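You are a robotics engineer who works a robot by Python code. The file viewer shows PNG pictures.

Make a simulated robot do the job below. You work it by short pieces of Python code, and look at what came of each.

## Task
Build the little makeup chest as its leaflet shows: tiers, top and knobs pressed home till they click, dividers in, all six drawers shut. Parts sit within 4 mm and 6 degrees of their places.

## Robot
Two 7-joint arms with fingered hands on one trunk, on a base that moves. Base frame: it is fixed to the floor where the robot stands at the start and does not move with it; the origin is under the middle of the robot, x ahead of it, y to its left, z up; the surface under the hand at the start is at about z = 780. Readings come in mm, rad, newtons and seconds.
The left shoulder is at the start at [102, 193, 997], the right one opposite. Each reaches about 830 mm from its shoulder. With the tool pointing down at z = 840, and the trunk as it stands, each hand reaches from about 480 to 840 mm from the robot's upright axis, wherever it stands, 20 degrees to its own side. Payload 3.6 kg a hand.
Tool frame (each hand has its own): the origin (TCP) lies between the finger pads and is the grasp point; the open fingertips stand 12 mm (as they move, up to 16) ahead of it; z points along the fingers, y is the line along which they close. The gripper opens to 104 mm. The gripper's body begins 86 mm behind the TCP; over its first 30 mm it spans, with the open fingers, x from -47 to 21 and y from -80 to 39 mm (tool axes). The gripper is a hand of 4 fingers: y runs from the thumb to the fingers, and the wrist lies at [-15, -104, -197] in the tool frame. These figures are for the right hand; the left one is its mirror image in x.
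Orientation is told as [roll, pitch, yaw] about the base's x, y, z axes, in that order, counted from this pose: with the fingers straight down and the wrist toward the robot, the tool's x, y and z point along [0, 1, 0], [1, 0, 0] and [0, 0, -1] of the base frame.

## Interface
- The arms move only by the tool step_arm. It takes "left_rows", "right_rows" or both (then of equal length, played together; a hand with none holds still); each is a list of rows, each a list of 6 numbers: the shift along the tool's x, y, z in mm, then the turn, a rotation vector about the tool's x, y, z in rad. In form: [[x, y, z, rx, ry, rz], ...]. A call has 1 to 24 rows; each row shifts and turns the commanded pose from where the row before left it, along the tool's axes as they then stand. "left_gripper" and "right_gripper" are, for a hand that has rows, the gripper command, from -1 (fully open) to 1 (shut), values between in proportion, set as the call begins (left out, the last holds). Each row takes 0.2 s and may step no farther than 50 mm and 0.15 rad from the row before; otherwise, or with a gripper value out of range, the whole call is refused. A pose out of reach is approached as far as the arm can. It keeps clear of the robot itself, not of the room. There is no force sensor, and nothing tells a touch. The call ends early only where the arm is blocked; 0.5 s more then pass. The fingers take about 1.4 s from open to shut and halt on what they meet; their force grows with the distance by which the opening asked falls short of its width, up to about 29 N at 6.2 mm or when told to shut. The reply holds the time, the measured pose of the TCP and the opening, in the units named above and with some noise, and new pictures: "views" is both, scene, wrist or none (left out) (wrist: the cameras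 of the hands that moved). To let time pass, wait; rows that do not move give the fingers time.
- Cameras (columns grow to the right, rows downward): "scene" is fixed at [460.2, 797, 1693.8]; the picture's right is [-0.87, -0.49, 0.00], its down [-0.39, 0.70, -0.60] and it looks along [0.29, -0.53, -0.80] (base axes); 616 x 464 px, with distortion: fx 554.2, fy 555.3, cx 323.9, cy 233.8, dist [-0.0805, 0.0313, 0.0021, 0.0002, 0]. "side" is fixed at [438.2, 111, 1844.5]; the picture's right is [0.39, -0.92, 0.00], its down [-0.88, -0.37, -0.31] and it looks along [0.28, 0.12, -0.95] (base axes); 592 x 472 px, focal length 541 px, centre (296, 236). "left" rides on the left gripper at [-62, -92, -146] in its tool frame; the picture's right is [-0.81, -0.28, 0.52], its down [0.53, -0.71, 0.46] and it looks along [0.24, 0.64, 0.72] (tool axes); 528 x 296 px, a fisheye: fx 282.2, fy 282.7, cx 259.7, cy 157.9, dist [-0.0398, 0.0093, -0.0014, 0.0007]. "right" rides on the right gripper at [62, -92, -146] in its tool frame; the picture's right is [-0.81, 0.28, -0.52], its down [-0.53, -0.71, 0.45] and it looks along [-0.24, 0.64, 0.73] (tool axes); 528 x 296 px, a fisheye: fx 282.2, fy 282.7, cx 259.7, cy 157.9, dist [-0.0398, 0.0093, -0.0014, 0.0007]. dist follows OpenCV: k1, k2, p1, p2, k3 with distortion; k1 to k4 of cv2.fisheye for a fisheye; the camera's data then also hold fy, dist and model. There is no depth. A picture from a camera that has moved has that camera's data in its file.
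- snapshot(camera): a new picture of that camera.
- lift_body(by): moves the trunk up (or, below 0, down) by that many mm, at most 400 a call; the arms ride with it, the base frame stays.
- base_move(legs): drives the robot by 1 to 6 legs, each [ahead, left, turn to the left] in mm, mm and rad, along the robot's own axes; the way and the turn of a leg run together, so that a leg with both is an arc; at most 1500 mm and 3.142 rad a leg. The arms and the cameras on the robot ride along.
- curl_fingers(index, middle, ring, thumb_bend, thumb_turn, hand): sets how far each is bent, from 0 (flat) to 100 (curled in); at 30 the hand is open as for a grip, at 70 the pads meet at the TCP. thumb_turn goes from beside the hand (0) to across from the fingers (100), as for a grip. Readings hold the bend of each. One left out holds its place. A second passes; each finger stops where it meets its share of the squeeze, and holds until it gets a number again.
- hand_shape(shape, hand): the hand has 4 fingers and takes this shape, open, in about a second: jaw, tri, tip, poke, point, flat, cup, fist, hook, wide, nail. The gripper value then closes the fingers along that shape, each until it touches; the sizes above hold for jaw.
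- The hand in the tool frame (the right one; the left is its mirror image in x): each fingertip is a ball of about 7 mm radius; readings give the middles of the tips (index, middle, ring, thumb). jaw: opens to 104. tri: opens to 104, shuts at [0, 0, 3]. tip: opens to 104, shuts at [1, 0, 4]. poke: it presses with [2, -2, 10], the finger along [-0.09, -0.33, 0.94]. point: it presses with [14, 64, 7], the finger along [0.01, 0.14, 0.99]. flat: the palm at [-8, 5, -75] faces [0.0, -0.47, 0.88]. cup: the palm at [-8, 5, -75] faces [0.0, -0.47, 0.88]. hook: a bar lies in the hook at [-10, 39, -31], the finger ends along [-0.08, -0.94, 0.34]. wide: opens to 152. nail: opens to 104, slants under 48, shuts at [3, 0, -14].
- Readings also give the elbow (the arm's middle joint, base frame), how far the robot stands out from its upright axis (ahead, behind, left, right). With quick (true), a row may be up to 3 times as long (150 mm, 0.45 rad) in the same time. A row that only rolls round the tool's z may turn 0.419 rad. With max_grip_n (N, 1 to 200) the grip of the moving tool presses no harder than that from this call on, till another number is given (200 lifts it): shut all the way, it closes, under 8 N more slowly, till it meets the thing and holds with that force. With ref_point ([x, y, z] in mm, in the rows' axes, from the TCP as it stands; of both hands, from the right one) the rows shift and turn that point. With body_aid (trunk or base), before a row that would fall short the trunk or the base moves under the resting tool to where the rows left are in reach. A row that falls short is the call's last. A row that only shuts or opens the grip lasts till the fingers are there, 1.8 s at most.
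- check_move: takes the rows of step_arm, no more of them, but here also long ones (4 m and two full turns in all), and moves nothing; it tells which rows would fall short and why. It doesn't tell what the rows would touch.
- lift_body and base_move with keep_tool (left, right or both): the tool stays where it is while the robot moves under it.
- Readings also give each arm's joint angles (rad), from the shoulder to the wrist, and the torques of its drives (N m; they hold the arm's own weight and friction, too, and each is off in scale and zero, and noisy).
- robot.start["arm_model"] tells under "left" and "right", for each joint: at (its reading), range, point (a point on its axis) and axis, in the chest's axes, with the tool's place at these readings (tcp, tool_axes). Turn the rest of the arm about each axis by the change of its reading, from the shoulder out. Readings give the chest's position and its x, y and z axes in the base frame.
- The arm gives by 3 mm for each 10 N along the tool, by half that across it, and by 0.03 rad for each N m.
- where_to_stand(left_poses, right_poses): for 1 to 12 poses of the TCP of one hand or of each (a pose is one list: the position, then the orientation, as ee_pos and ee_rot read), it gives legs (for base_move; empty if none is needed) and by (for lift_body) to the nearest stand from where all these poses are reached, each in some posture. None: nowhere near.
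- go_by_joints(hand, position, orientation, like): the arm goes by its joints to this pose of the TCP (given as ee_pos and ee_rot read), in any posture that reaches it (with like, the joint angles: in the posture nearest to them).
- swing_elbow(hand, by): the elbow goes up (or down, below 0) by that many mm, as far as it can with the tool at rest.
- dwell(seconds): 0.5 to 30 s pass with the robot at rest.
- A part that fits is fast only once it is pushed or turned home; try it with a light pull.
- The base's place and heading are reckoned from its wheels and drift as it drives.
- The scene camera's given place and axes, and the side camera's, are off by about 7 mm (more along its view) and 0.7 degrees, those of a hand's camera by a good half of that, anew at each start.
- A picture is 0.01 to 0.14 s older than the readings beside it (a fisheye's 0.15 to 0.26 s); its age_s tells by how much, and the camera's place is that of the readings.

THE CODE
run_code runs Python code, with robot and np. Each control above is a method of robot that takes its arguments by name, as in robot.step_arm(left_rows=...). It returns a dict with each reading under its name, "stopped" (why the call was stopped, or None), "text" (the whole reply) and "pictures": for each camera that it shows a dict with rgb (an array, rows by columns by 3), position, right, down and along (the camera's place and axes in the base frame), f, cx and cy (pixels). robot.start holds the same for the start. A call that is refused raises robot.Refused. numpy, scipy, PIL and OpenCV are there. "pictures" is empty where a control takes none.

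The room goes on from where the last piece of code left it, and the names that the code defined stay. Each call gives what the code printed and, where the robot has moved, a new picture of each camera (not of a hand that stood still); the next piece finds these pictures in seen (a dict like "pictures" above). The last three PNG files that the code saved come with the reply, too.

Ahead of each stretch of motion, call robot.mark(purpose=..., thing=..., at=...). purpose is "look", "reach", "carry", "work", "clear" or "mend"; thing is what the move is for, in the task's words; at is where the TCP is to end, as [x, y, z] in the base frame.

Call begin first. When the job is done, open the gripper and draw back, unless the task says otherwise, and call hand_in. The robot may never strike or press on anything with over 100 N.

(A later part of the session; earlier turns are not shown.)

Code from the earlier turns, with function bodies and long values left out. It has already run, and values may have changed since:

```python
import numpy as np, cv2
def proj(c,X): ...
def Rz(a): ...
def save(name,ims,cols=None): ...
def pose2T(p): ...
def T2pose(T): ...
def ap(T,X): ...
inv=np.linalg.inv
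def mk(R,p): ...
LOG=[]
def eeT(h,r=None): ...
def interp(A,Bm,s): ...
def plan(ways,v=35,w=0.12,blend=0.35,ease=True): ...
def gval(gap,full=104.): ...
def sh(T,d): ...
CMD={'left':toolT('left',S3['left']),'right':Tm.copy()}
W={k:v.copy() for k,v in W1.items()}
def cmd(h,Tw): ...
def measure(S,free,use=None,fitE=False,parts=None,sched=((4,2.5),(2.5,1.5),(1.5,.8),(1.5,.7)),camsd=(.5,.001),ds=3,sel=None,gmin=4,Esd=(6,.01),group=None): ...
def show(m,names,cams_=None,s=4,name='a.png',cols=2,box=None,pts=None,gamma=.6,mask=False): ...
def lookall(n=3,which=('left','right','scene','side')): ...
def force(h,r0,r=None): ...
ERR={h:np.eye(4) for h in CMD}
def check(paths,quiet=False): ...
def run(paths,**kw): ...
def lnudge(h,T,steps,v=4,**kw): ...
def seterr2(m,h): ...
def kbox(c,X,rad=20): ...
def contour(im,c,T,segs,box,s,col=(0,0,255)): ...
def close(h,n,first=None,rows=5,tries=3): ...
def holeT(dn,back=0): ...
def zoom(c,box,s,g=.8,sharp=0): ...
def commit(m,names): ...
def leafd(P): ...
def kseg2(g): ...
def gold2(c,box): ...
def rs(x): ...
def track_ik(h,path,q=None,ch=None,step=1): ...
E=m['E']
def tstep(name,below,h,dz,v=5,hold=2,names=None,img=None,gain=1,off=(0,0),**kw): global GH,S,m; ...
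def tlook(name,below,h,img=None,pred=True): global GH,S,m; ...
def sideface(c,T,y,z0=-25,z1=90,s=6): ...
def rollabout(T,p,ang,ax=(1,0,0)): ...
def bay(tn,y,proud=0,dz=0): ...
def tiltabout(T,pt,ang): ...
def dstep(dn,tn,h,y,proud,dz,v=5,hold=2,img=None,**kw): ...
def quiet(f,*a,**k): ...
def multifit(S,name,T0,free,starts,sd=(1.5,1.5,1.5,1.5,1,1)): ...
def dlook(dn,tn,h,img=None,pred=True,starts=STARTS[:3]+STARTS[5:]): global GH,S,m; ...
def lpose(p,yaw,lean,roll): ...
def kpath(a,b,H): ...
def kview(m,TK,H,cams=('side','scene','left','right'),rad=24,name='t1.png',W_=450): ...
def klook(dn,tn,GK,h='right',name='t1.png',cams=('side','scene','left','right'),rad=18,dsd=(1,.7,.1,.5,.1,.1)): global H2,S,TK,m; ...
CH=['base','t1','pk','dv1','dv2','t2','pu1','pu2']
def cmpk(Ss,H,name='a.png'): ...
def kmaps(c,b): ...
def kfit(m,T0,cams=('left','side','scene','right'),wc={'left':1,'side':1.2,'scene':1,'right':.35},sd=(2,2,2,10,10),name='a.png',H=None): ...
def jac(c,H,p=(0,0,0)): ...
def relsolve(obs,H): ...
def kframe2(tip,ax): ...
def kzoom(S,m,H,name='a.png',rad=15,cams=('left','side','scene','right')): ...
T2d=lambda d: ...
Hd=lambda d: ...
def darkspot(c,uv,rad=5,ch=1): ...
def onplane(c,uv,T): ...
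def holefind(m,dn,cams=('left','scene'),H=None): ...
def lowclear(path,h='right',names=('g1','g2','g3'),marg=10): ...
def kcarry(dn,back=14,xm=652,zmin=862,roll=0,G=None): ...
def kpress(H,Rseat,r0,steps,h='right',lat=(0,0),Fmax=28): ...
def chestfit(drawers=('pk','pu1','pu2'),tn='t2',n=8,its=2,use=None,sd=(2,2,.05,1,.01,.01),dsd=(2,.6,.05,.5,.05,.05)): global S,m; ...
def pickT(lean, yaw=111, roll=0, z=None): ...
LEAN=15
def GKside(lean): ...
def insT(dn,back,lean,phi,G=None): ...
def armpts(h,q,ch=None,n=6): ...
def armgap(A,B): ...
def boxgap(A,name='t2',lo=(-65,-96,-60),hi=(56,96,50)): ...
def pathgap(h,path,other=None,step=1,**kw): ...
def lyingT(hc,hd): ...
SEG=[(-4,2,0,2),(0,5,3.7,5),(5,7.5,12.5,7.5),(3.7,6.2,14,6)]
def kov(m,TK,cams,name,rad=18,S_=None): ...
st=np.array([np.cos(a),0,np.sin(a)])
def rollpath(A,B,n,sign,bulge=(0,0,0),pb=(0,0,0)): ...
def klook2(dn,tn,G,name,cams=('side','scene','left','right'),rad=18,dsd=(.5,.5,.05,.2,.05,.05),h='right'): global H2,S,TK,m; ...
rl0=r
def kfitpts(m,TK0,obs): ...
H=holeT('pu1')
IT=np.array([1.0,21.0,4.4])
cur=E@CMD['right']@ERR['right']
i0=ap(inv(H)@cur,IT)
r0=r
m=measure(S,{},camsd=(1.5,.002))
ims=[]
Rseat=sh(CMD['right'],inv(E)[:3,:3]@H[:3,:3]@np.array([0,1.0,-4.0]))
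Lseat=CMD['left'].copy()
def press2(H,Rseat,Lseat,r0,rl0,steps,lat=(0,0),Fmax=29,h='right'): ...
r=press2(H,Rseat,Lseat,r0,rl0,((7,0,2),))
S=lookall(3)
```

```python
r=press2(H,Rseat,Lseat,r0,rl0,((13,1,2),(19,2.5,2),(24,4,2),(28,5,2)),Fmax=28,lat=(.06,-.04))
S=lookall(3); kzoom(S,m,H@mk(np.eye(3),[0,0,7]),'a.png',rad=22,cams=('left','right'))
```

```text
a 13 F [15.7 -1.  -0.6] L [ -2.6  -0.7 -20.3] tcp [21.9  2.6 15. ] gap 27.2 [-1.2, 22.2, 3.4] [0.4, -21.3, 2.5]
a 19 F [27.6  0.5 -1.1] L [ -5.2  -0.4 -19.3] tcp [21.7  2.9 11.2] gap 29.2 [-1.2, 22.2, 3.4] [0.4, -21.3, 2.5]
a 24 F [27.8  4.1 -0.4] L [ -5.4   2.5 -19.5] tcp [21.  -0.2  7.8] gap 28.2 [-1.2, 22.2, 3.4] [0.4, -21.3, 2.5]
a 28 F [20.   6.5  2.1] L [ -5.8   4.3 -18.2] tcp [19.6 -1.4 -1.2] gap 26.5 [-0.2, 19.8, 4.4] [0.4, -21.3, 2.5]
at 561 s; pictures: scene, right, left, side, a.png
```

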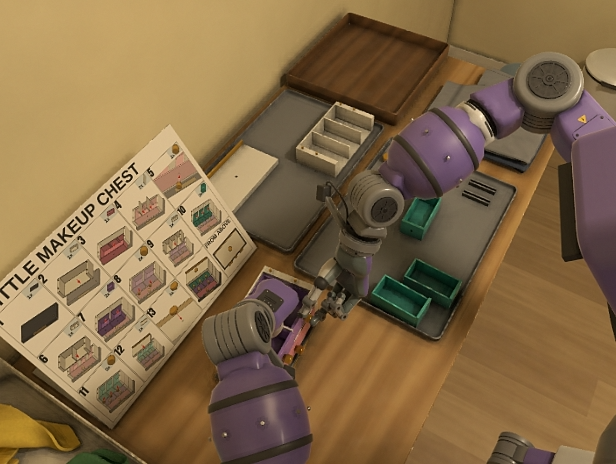

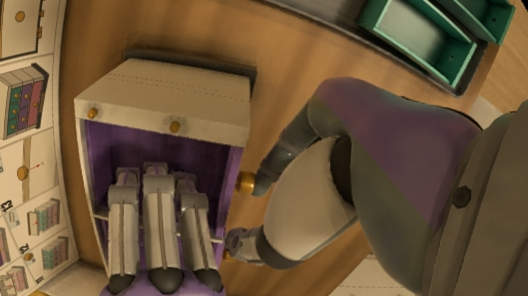

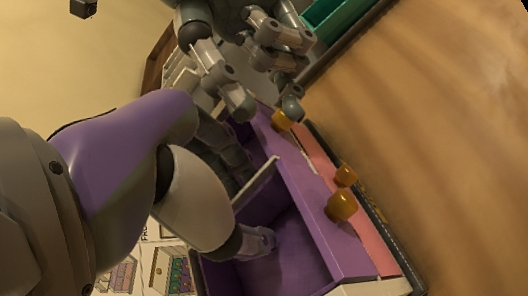

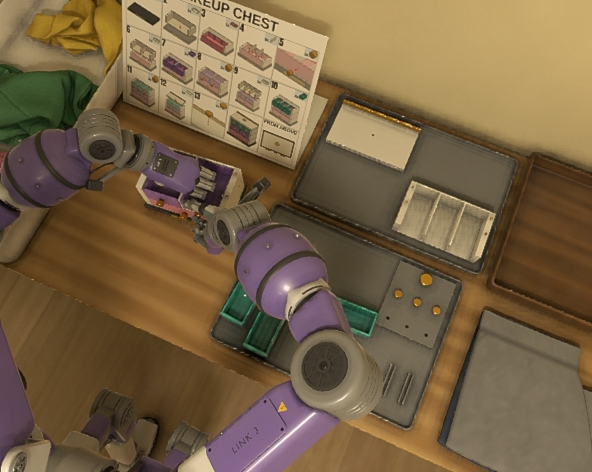

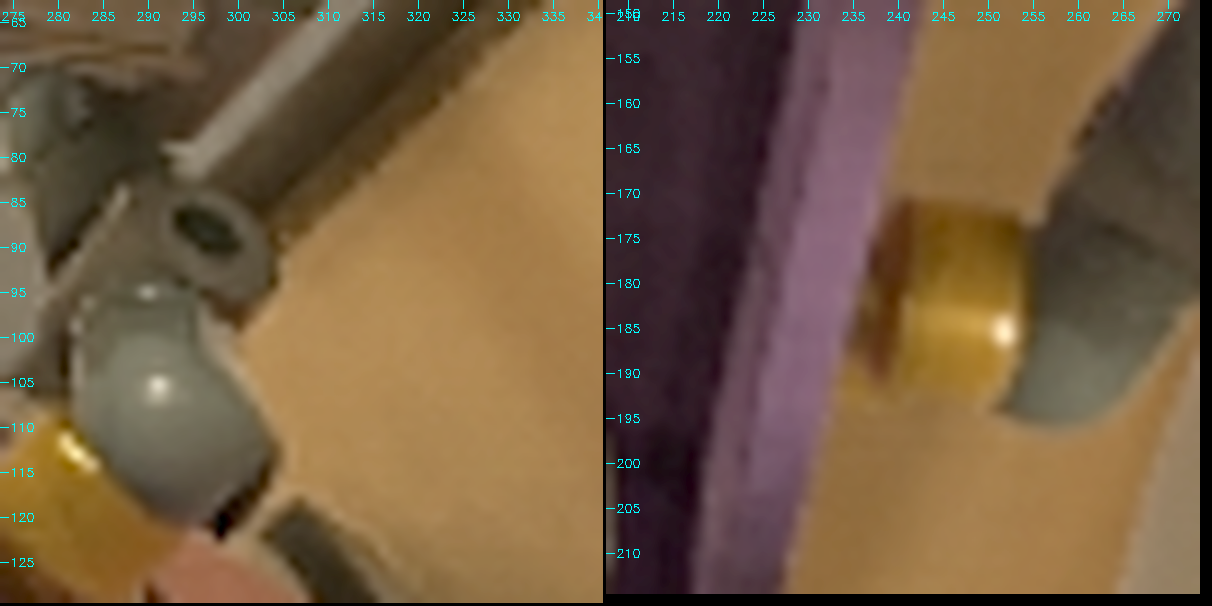

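```python
r=press2(H,Rseat,Lseat,r0,rl0,((13,2,2),),lat=(.06,-.2))
W0={k:np.array(W[k]) for k in CH}
S=lookall(8)
best=[]
Tc=pose2T(W['t2'])
for dx,dy,dyaw in((8,0,6),(6,-2,8),(10,2,5),(5,0,4)):
    D=Tc@mk(Rz(np.radians(dyaw)),[dx,dy,0])@inv(Tc)
    for k in CH: W[k]=T2pose(D@pose2T(W0[k]))
    m=measure(S,{'t2':[5,5,.05,5,.01,.01]},camsd=(1,.0015),group={'t2':[k for k in CH if k!='t2']},sched=((6,4),(4,2.5),(2.5,1.5),(1.5,.8),(1.5,.7)))
    best.append(m)
m=best[0]; commit(m,CH)
chestfit(its=1)
show(m,['t2','t1','pu1','pu2'],s=3,name='t2.png',cols=2)
```

```text
a 13 F [ 0.2 -0.9  1. ] L [  5.    4.4 -21.2] tcp [23.   1.5  6.7] gap 27.2 [-0.2, 19.8, 4.4] [1.1, -20.9, 3.0]
n 5863 med 0.209
t2 [758.42 463.65 842.58   4.56  -0.     0.01] d [ 3.31  0.11 -0.02 -1.02 -0.   -0.  ] sd [0.14 0.14 0.05 0.06 0.01 0.01]
cams {'left': [1.1, 1.79, 0.58, -0.04, -0.0, 0.24], 'right': [-1.66, 0.1, 0.45, -0.06, 0.05, -0.04], 'scene': [0.09, 0.01, -0.05, 0.0, 0.0, -0.02], 'side': [0.04, -0.08, -0.12, -0.0, -0.01, 0.01]} E [ 0.  0. -0.]
n 5735 med 0.211
t2 [758.09 463.54 842.57   4.7   -0.     0.01] d [ 4.99  1.98 -0.02 -2.87 -0.   -0.  ] sd [0.14 0.14 0.05 0.06 0.01 0.01]
cams {'left': [-2.24, 4.87, -0.01, 0.04, 0.19, 0.47], 'right': [-1.48, 0.09, 0.58, -0.05, 0.04, -0.05], 'scene': [0.14, 0.03, -0.05, 0.01, 0.0, -0.02], 'side': [0.02, -0.04, -0.13, -0.0, -0.0, -0.01]} E [ 0.  0. -0.]
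n 5943 med 0.199
t2 [758.52 463.56 842.58   4.5   -0.     0.01] d [ 1.39 -1.97 -0.01 -0.07 -0.   -0.  ] sd [0.13 0.13 0.05 0.05 0.01 0.01]
cams {'left': [1.13, 0.55, -0.1, -0.08, 0.06, -0.01], 'right': [-1.61, 0.02, 0.4, -0.07, 0.03, -0.02], 'scene': [0.09, -0.01, -0.03, 0.0, 0.0, -0.01], 'side': [0.05, -0.09, -0.08, 0.0, -0.01, 0.01]} E [0. 0. 0.]
n 5575 med 0.224
t2 [757.99 463.64 842.6    4.23  -0.     0.  ] d [ 5.88  0.07 -0.    0.66 -0.   -0.  ] sd [0.14 0.14 0.05 0.07 0.01 0.01]
cams {'left': [-2.16, 3.17, 4.43, 0.09, 0.13, 0.29], 'right': [-2.12, 0.17, -0.95, -0.13, -0.1, -0.02], 'scene': [0.19, 0.1, -0.07, 0.01, -0.0, -0.03], 'side': [-0.0, -0.03, -0.16, -0.0, -0.01, -0.01]} E [ 0. -0. -0.]
n 5930 med 0.198
t2 [758.52 463.54 842.56   4.49  -0.01   0.01] d [ 0.1  -0.11 -0.01 -0.06 -0.   -0.  ] sd [0.13 0.13 0.05 0.05 0.01 0.01]
cams {'left': [1.14, 0.62, -0.08, -0.06, 0.06, -0.01], 'right': [-1.61, -0.0, 0.41, -0.07, 0.03, -0.02], 'scene': [0.1, -0.01, -0.04, 0.0, 0.0, -0.01], 'side': [0.05, -0.09, -0.07, 0.0, -0.01, 0.01]} E [0. 0. 0.]
n 5863 med 0.181
t2 [758.63 463.55 842.55   4.41  -0.01   0.  ] d [ 0.11  0.01 -0.02 -0.08 -0.   -0.  ] sd [0.14 0.13 0.05 0.05 0.01 0.01]
pk [707.29 459.13 803.21   4.42   0.05   0.01] d [ 0.02  0.28 -0.    0.1   0.01 -0.  ] sd [0.16 0.27 0.05 0.14 0.05 0.05]
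pu1 [712.26 419.85 846.66   4.22  -0.03  -0.  ] d [ 0.21  0.17  0.01 -0.13 -0.01  0.  ] sd [0.16 0.32 0.05 0.21 0.05 0.05]
pu2 [703.83 497.89 846.66   4.47  -0.05  -0.06] d [-1.06 -0.05  0.   -0.13  0.   -0.  ] sd [0.17 0.2  0.05 0.18 0.05 0.05]
cams {'left': [1.15, 0.62, -0.17, -0.07, 0.06, 0.02], 'right': [-1.65, -0.03, 0.34, -0.07, 0.03, -0.01], 'scene': [0.08, -0.02, -0.03, 0.0, 0.0, -0.01], 'side': [0.05, -0.07, -0.05, 0.0, -0.0, 0.01]} E [0. 0. 0.]
pk rel [-51.14  -0.54   4.08   0.08   0.06   0.  ] back bottom [45.46 -0.4   3.98] back top [45.49 -0.4  36.98]
pu1 rel [-49.59 -40.     4.12  -0.19  -0.02  -0.01] back bottom [ 47.01 -40.32   4.16] back top [ 47.   -40.32  37.16]
pu2 rel [-51.99  38.45   4.12   0.06  -0.04  -0.07] back bottom [44.61 38.55  4.19] back top [44.58 38.59 37.19]
at 564 s; pictures: scene, right, side, t2.png
```

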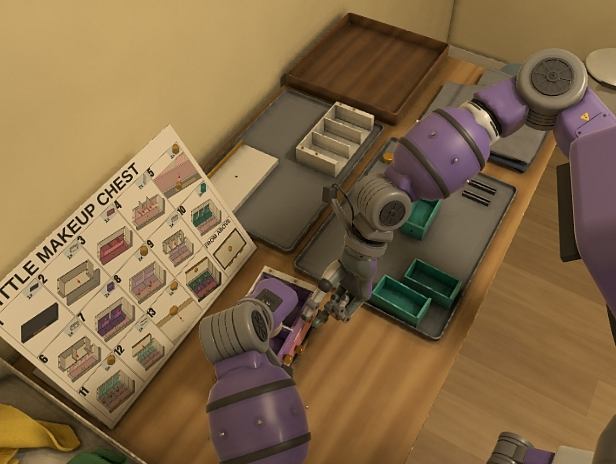

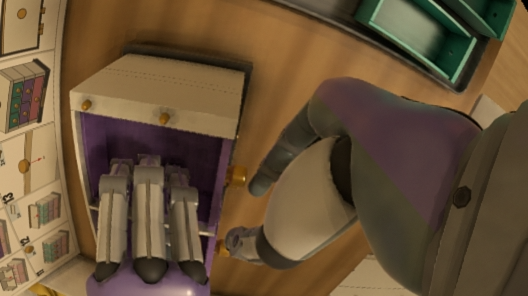

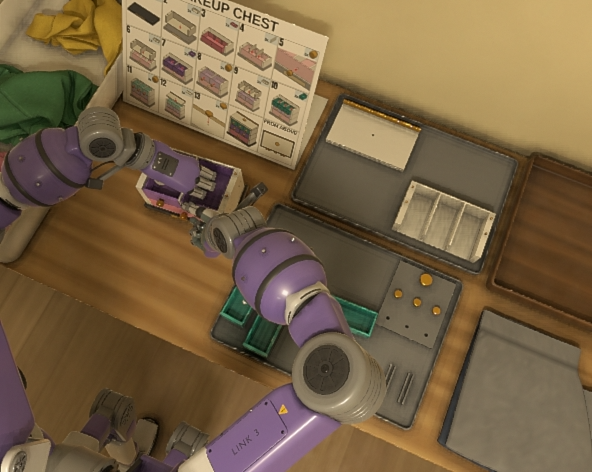

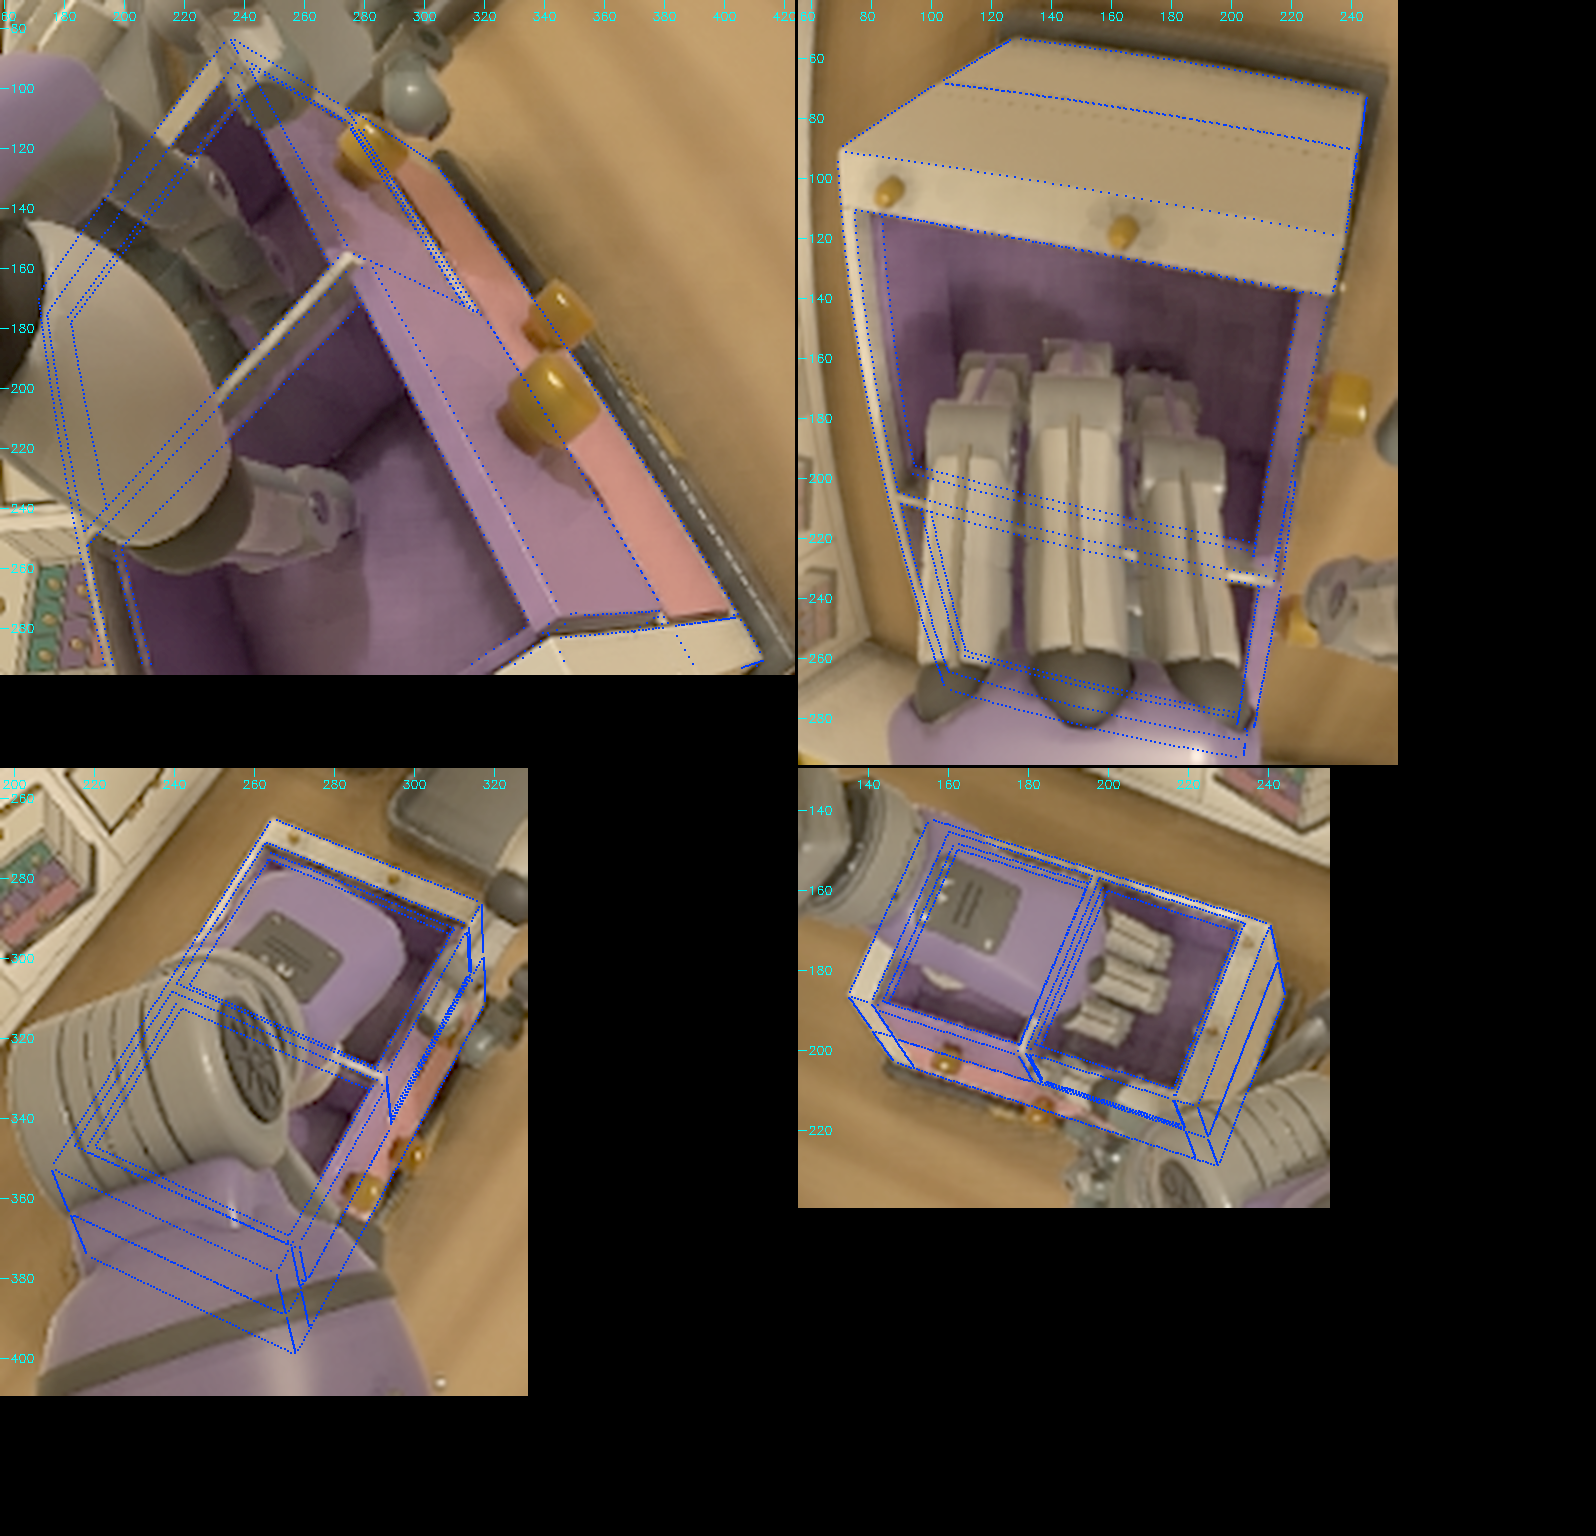

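```python
W['pu1']=T2pose(pose2T(W['t2'])@mk(np.eye(3),[-49.6,-40.0,4.1])); H=holeT('pu1'); seterr2(m,'right')
GS0=kframe2(np.array([0.5,-.5,3.6])+14.5*st,-st)
Tg=insT('pu1',0,LEAN,72,GS0); Tb=insT('pu1',17,LEAN,72,GS0)
cur=E@CMD['right']@ERR['right']; print(ap(inv(H)@cur,IT),ap(inv(H)@Tb,IT),ap(inv(H)@Tg,IT))
mid=sh(interp(cur,Tb,.6),3*H[:3,2])
p=plan({'right':[cmd('right',T) for T in(mid,Tb,Tg)]},v=[7,7,5],w=.06); check(p); print([ap(inv(H)@E@T@ERR['right'],IT).round().tolist() for T in p['right']])
robot.mark(purpose='work',thing='try the knob of the right purple drawer with a light pull',at=Tg[:3,3].round().tolist())
r=run(p,hold=2); r0=r
klook2('pu1','t2',GS0,'t1.png',cams=('left','right'),rad=20)
```

```text
[ 1.44  4.78 22.33] [-20.65  -6.03  26.81] [-20.65  -6.03   9.81]
9 rows: every row is in reach
[[-1.0, 3.0, 24.0], [-7.0, 1.0, 26.0], [-12.0, -2.0, 28.0], [-17.0, -4.0, 27.0], [-20.0, -6.0, 26.0], [-21.0, -6.0, 21.0], [-21.0, -6.0, 17.0], [-21.0, -6.0, 12.0], [-21.0, -6.0, 10.0]]
t565.8 right pos [700.1 418.2 866.2] err [0.28 1.27 0.9 ] [-0.51  0.43 -0.07] gap 27.2 q [2.41, 0.65, -2.18, 1.79, 1.98, -0.51, 2.56] elb [497.6, 58.6, 1151.6]
n 6290 med 0.178
pu1 [712.26 419.76 846.65   4.42  -0.02   0.  ] d [ 0.01 -0.1   0.01  0.   -0.01 -0.  ] sd [0.14 0.27 0.05 0.15 0.05 0.05]
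t2 [758.62 463.47 842.53   4.41  -0.01   0.01] d [-0.01 -0.08 -0.01 -0.    0.    0.  ] sd [0.12 0.12 0.05 0.05 0.01 0.01]
cams {'left': [1.31, 0.6, -0.05, 0.0, 0.09, 0.04], 'right': [-1.49, 0.43, 0.02, -0.07, 0.1, 0.02], 'scene': [0.1, -0.0, -0.01, 0.0, 0.0, -0.02], 'side': [0.06, -0.05, -0.04, -0.0, -0.0, 0.0]} E [0. 0. 0.]
rel [-49.59 -40.02   4.12   0.01  -0.01  -0.  ] back bottom [ 47.01 -40.     4.14] back top [ 47.01 -40.    37.14]
tip (up,left,out) [-0.97 -0.09 -4.52] axis [ 0. -0.  1.]
at 566 s; pictures: scene, right, side, t1.png
```

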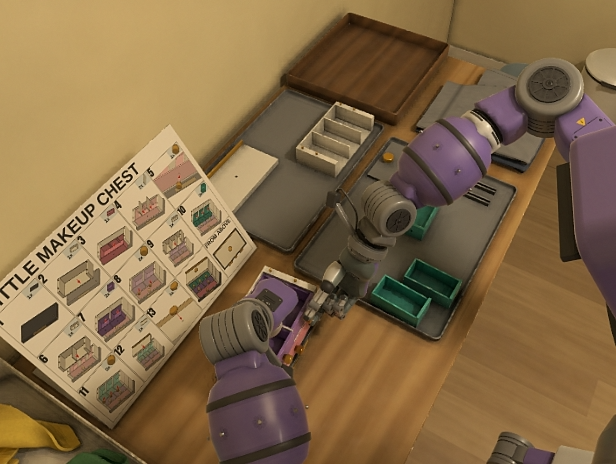

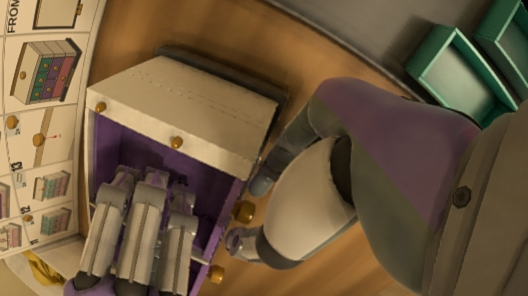

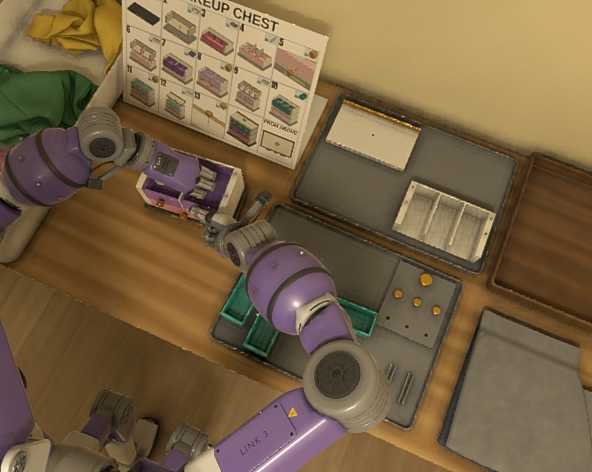

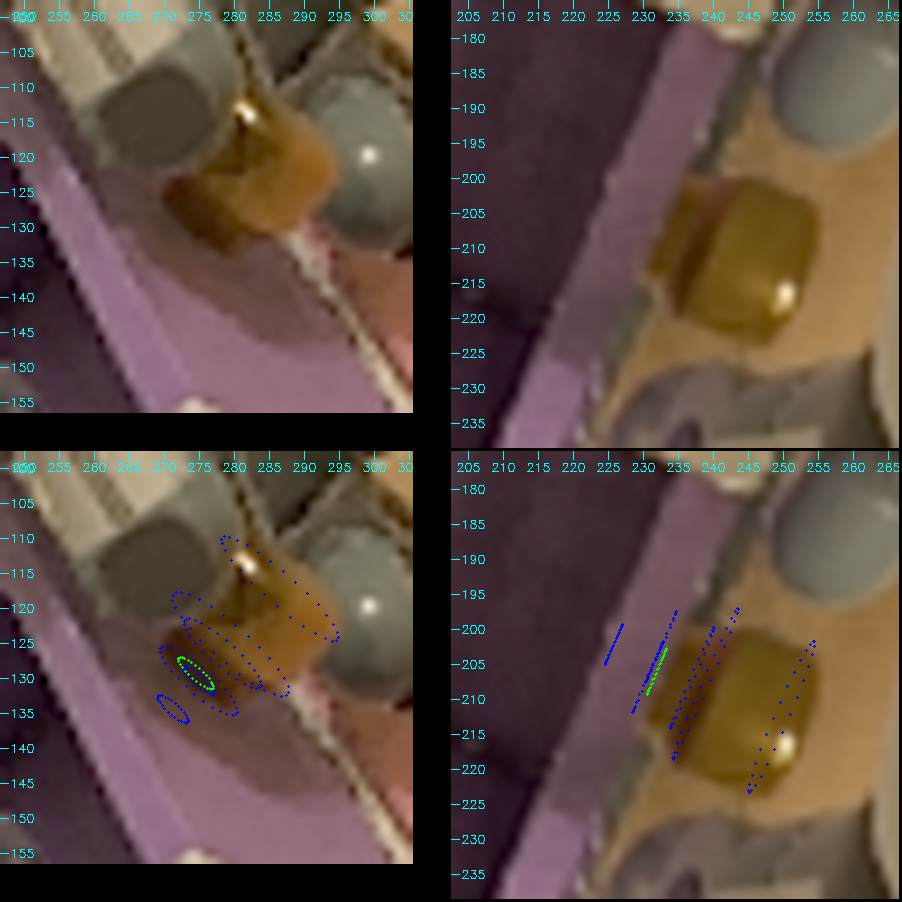

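```python
r=close('right',11,first=[0,0,1.0],rows=6); r0=r; Rseat=CMD['right'].copy(); rlp=r
S=lookall(3); kzoom(S,m,H,'a.png',rad=18,cams=('left','right'))
r=kpress(H,Rseat,r0,((-5,None),),Fmax=40)
r=run({'right':[CMD['right']]},show=False); print(force('right',r0),force('left',rlp))
S=lookall(4); kzoom(S,m,H,'b.png',rad=18,cams=('left','right'))
```

```text
gap 10.2 [[1.1, 10.7, 4.8], [-8.7, -2.4, -52.5], [-25.4, -6.0, -60.9], [0.3, -13.2, 3.4]]
a -5 F [-6.3 -0.4  1.7] tcp in hole frame [ 1.1 -4.8 15.1] gap 10.5 [2.4, 11.5, 3.9] [2.4, -13.1, 3.1]
[-6.65 -0.28  2.11] [ 0.99 -0.93 -0.44]
at 569 s; pictures: scene, right, left, side, a.png, b.png
```

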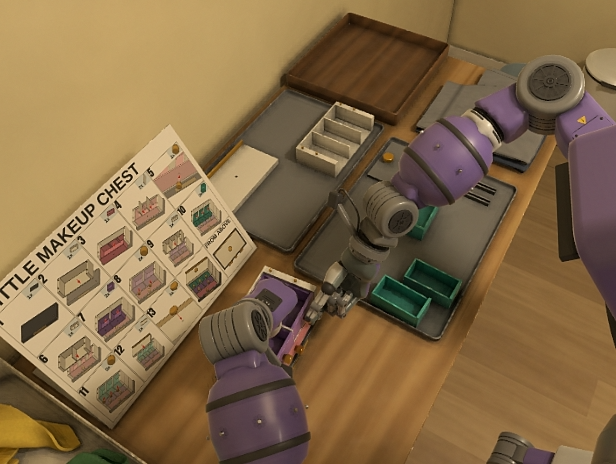

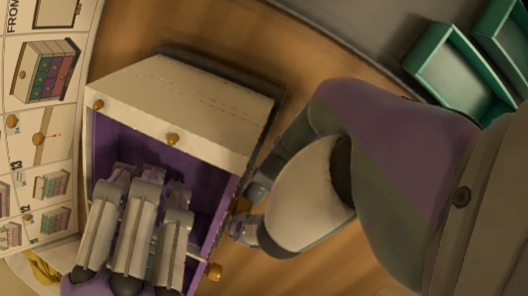

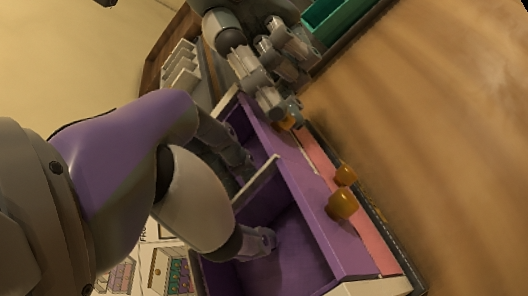

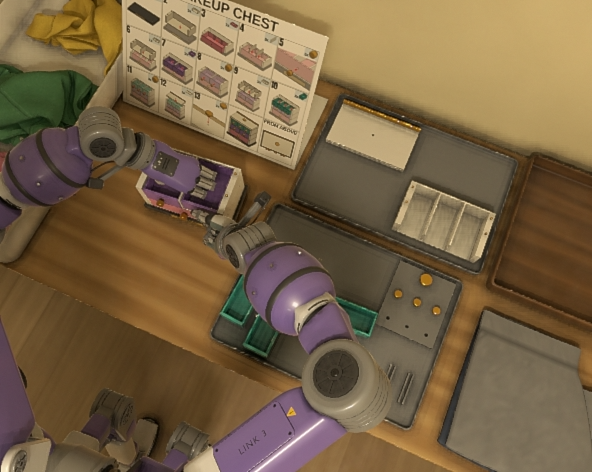

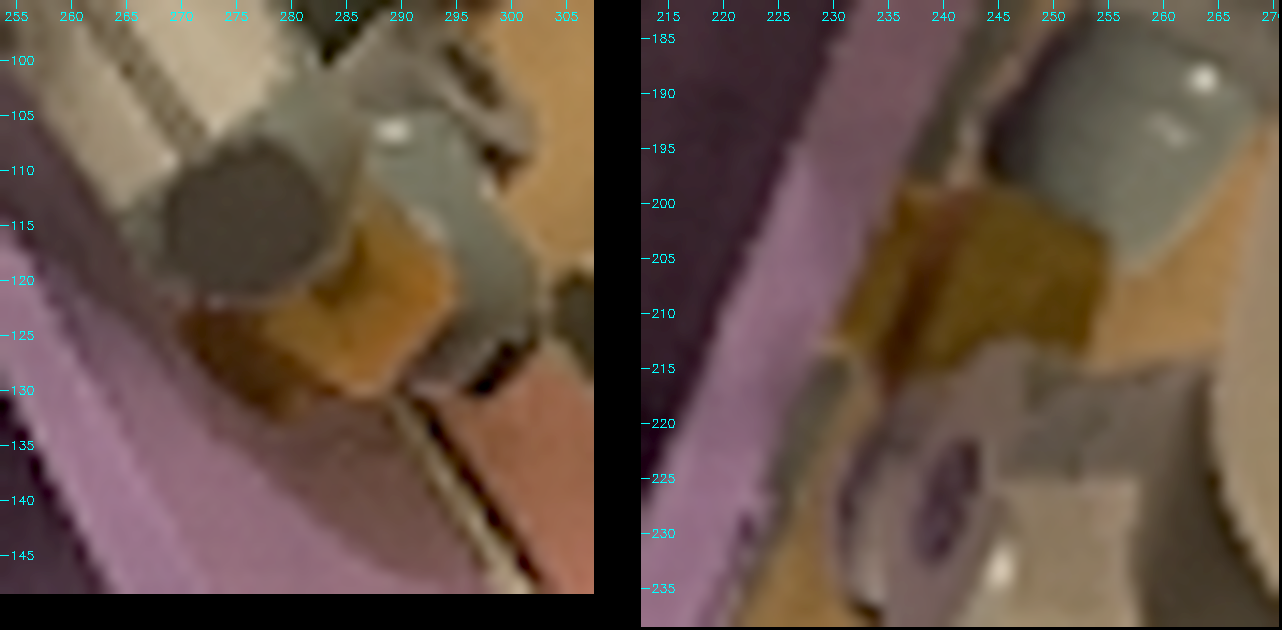

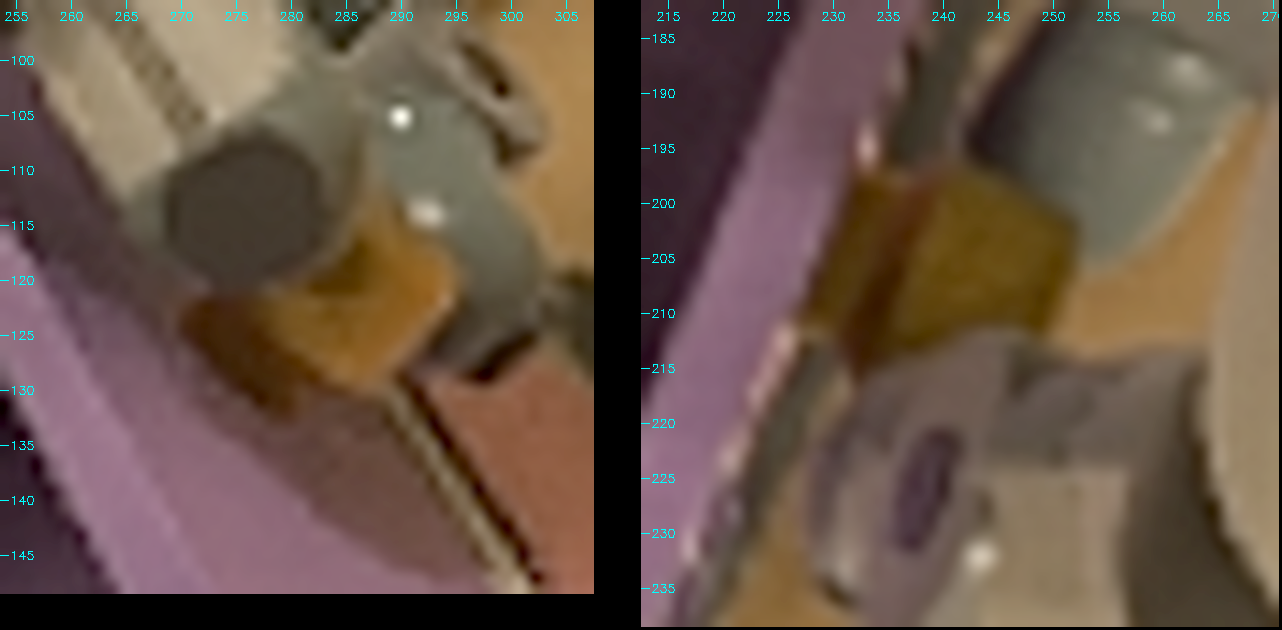

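```python
r=kpress(H,Rseat,r0,((-7.8,None),),Fmax=40,lat=(.1,0))
r=run({'right':[CMD['right']]},show=False); print(force('right',r0),force('left',rlp))
S=lookall(4); kzoom(S,m,H,'t1.png',rad=18,cams=('left','right'))
```

```text
a -7.8 F [-1.2  0.1  1.4] tcp in hole frame [-0.9 -4.9 21.2] gap 10.5 [2.4, 11.5, 3.9] [0.6, -13.4, 3.1]
[-0.59  0.6   0.26] [ 0.3  -1.15 -0.34]
at 570 s; pictures: scene, right, left, side, t1.png
```

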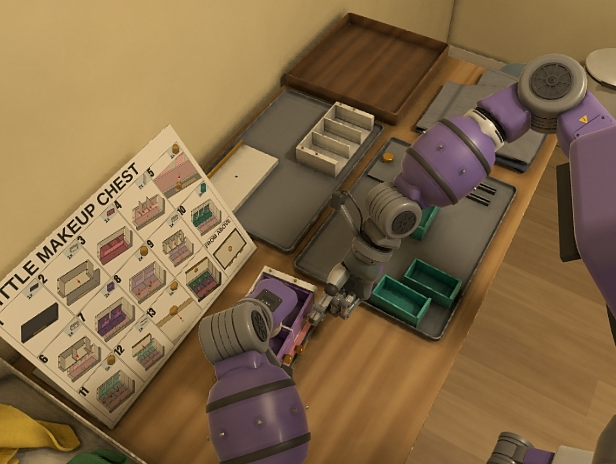

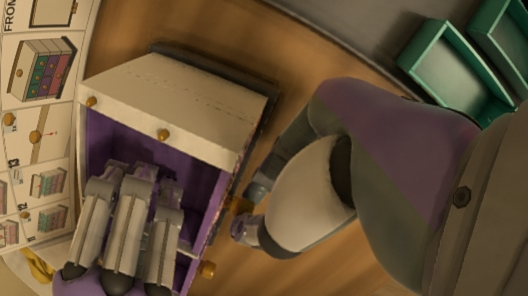

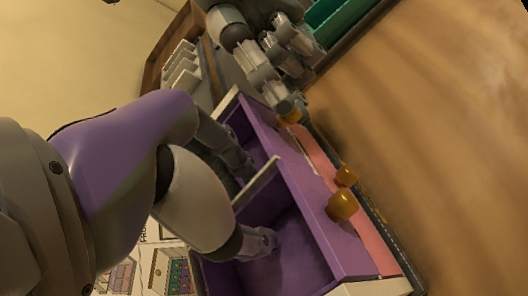

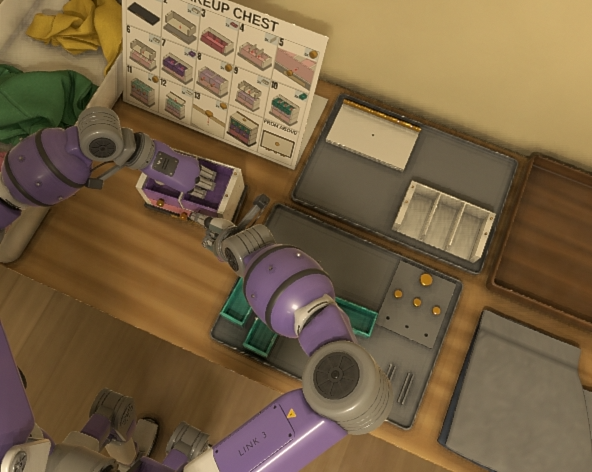

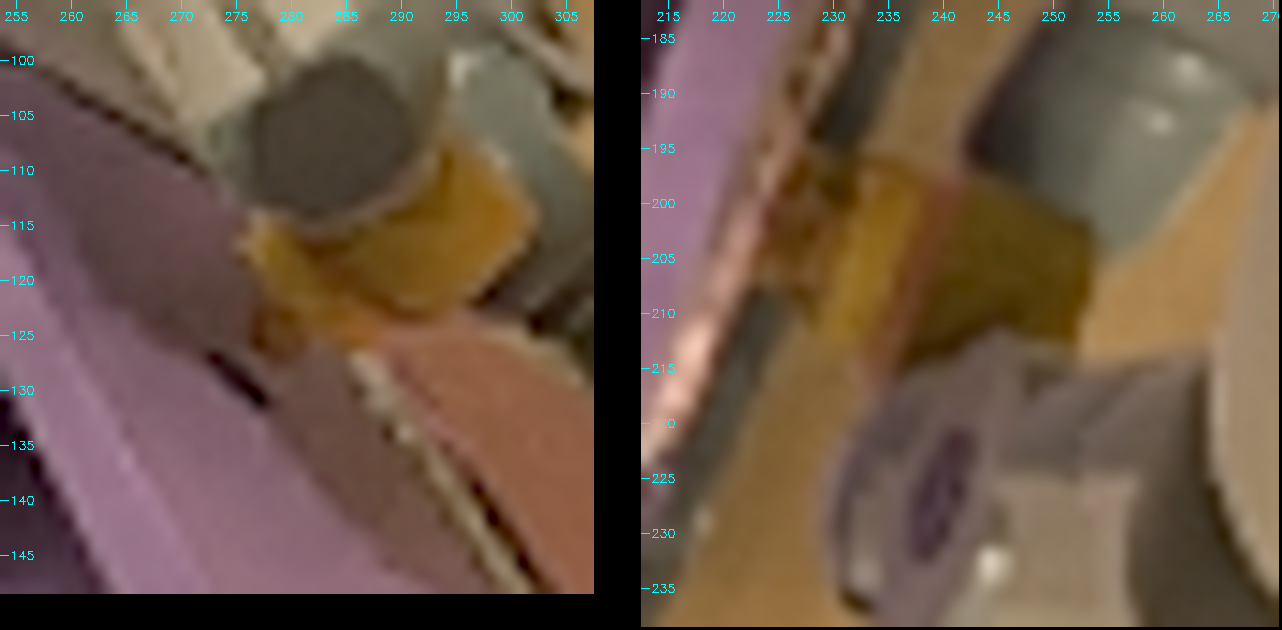

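```python
print(len(LOG),[k for k in LOG[-1] if 'text'!=k])
import re
def tof(l):
    mm=re.search(r'([\d.]+) s',l['text']); return float(mm.group(1)) if mm else -1
print(LOG[-1]['text'][:400])
rows=[]
for i,l in enumerate(LOG):
    if 'right_joint torques' in l:
        P=eeT('right',l)[:3,3]
        if P[0]>660 and P[1]>400 and l['right_finger_gap']<35 and abs(eeT('right',l)[2,2]+.58)<.1: rows.append(i)
ref=None
for i in rows:
    l=LOG[i]; P=eeT('right',l)[:3,3]
    if ref is None or np.linalg.norm(P[1:]-eeT('right',LOG[ref])[1:3,3])>15: ref=i; print('---')
    print(i,l.get('t',tof(l)),P.round(1),'gap',l['right_finger_gap'],'F',force('right',LOG[ref],l).round(1),'Lgap',l['left_finger_gap'])
```

```text
212 ['stopped', 't', 'left_ee_pos', 'left_ee_rot', 'left_finger_gap', 'left_shape', 'left_bend', 'left_fingertips', 'left_joint angles', 'left_joint torques', 'left_elbow', 'right_ee_pos', 'right_ee_rot', 'right_finger_gap', 'right_shape', 'right_bend', 'right_fingertips', 'right_joint angles', 'right_joint torques', 'right_elbow', "right joints allow a turn about the tool's z of", 'trunk travel left (down, up)', 'robot x, y, heading', 'stands out', 'chest position', 'chest axes']
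t: 570.3
left_ee_pos: [753.4, 462.3, 862.9]
left_ee_rot: [0.267, -0.027, -1.577]
left_finger_gap: 29.3
left_shape: jaw
left_bend: [58.0, 59.0, 58.0, 59.0, 100.0]
left_fingertips: [[-6.5, 22.0, 4.1], [9.9, 21.4, 4.3], [27.5, 23.4, 1.4], [0.5, -22.8, 3.2]]
left_joint angles: [1.646, 0.487, -0.901, 1.456, 1.412, -1.269, -0.932]
left_joint torques: [5.44, 3.92, -1.35, -1.47, -1.88, -1.67, -0.22]
left_
---
66 129.9 [666.8 461.5 826. ] gap 11.4 F [0. 0. 0.] Lgap 36.2
67 130.8 [670.7 458.1 823.7] gap 11.4 F [-0.1 -0.   0.3] Lgap 36.2
68 132.3 [675.  459.3 823.2] gap 11.5 F [ 1.2 -0.2  0.6] Lgap 36.2
69 133.2 [679.2 458.5 825. ] gap 10.5 F [ 2.9  2.  -2. ] Lgap 36.2
70 133.9 [678.2 459.9 822.7] gap 10.4 F [10.6  4.3 -3.4] Lgap 36.2
71 134.8 [679.7 459.7 824.8] gap 10.6 F [12.3  4.3 -3.1] Lgap 36.2
72 136.4 [668.5 459.3 824.2] gap 10.6 F [-0.   0.2 -0.5] Lgap 36.2
73 138.2 [681.3 460.4 824.7] gap 10.6 F [10.6  3.3 -2.6] Lgap 36.2
74 138.9 [681.9 459.9 823.8] gap 10.2 F [ 1.4 -0.7 -2.7] Lgap 36.2
75 140.8 [678.5 460.3 823.9] gap 30.8 F [ 4.2 -0.2  0.1] Lgap 36.2
---
120 256.2 [665.  500.1 869.7] gap 8.6 F [0. 0. 0.] Lgap 36.2
121 257.5 [672.3 499.7 867.8] gap 8.6 F [-0.3 -0.   0.3] Lgap 36.2
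122 259.2 [677.5 500.3 868.6] gap 8.8 F [ 4.1  0.  -1.5] Lgap 36.2
123 260.4 [678.  500.6 869.3] gap 9.1 F [ 7.8 -0.8 -0.3] Lgap 36.2
124 263.2 [677.5 500.4 868.8] gap 9.6 F [ 4.1 -1.1 -1.4] Lgap 36.2
125 269.5 [677.  501.5 867.6] gap 9.0 F [ 4.1 -1.7 -0.2] Lgap 11.2
126 289.4 [673.  501.2 867.8] gap 7.3 F [ 0.9  1.  -0.9] Lgap 11.8
127 300.4 [673.  501.3 867.7] gap 9.6 F [ 1.   0.8 -1. ] Lgap 11.2
128 334.4 [673.6 502.4 868.2] gap 8.5 F [11.3  2.2 -2.6] Lgap 11.3
129 342.5 [670.7 502.4 868.4] gap 9.5 F [ 0.5  0.3 -0.3] Lgap 11.4
---
141 433.8 [678.2 459.9 823.2] gap 28.0 F [0. 0. 0.] Lgap 36.0
142 434.7 [680.1 461.5 825.1] gap 18.9 F [-0.5 -1.1  0.9] Lgap 23.7
143 440.2 [681.  460.1 824.7] gap 0.0 F [-1.7  0.9 -0.4] Lgap 9.0
149 489.5 [668.9 466.1 825.5] gap 9.0 F [-3.2 -0.1  1.2] Lgap 29.8
150 490.4 [675.2 466.1 824.1] gap 9.0 F [-2.8 -0.6  1.4] Lgap 29.8
151 491.3 [678.1 466.1 825.8] gap 9.0 F [-3.  -0.3  1.1] Lgap 29.8
152 492.8 [682.3 464.2 826.5] gap 9.0 F [-2.9 -1.8  2.5] Lgap 29.8
153 493.8 [682.4 464.3 826.5] gap 9.8 F [-0.5  0.7  0.6] Lgap 29.8
154 494.9 [682.1 464.2 826.5] gap 11.1 F [-1.2 -0.3  1.4] Lgap 29.5
155 496.0 [681.9 464.2 826.8] gap 11.1 F [-2.9 -0.5  2. ] Lgap 27.7
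156 496.4 [681.8 464.2 827. ] gap 11.1 F [-1.9  1.2  0.7] Lgap 29.7
157 497.5 [682.7 466.3 826.6] gap 9.4 F [ 6.1  4.  -1.5] Lgap 29.2
158 498.4 [682.  465.6 827.2] gap 9.5 F [ 8.1  2.4 -0.3] Lgap 29.2
159 499.3 [685.  465.2 827.4] gap 9.9 F [17.   5.  -1.6] Lgap 28.4
160 500.2 [685.3 465.4 828.9] gap 10.0 F [21.4  6.9 -2.3] Lgap 29.9
161 501.1 [685.3 466.1 828.2] gap 10.1 F [24.4  7.7 -4.3] Lgap 28.2
162 501.7 [687.7 466.1 828.4] gap 10.8 F [22.7  2.9 -2.4] Lgap 29.0
163 503.4 [688.2 465.7 827.9] gap 10.7 F [ 2.6  0.4 -4. ] Lgap 28.2
164 504.4 [684.9 466.  828.4] gap 9.3 F [-3.2  1.  -3.7] Lgap 30.8
165 505.2 [684.5 465.  829.3] gap 10.0 F [-0.6 -0.9 -2. ] Lgap 28.9
166 507.1 [683.5 465.1 824.8] gap 29.0 F [ 4.5 -0.4  1.5] Lgap 30.7
167 509.8 [663.4 465.9 833.1] gap 27.4 F [-1.9  0.5  0. ] Lgap 31.4
at 570 s; pictures: none, as the robot has not moved
```

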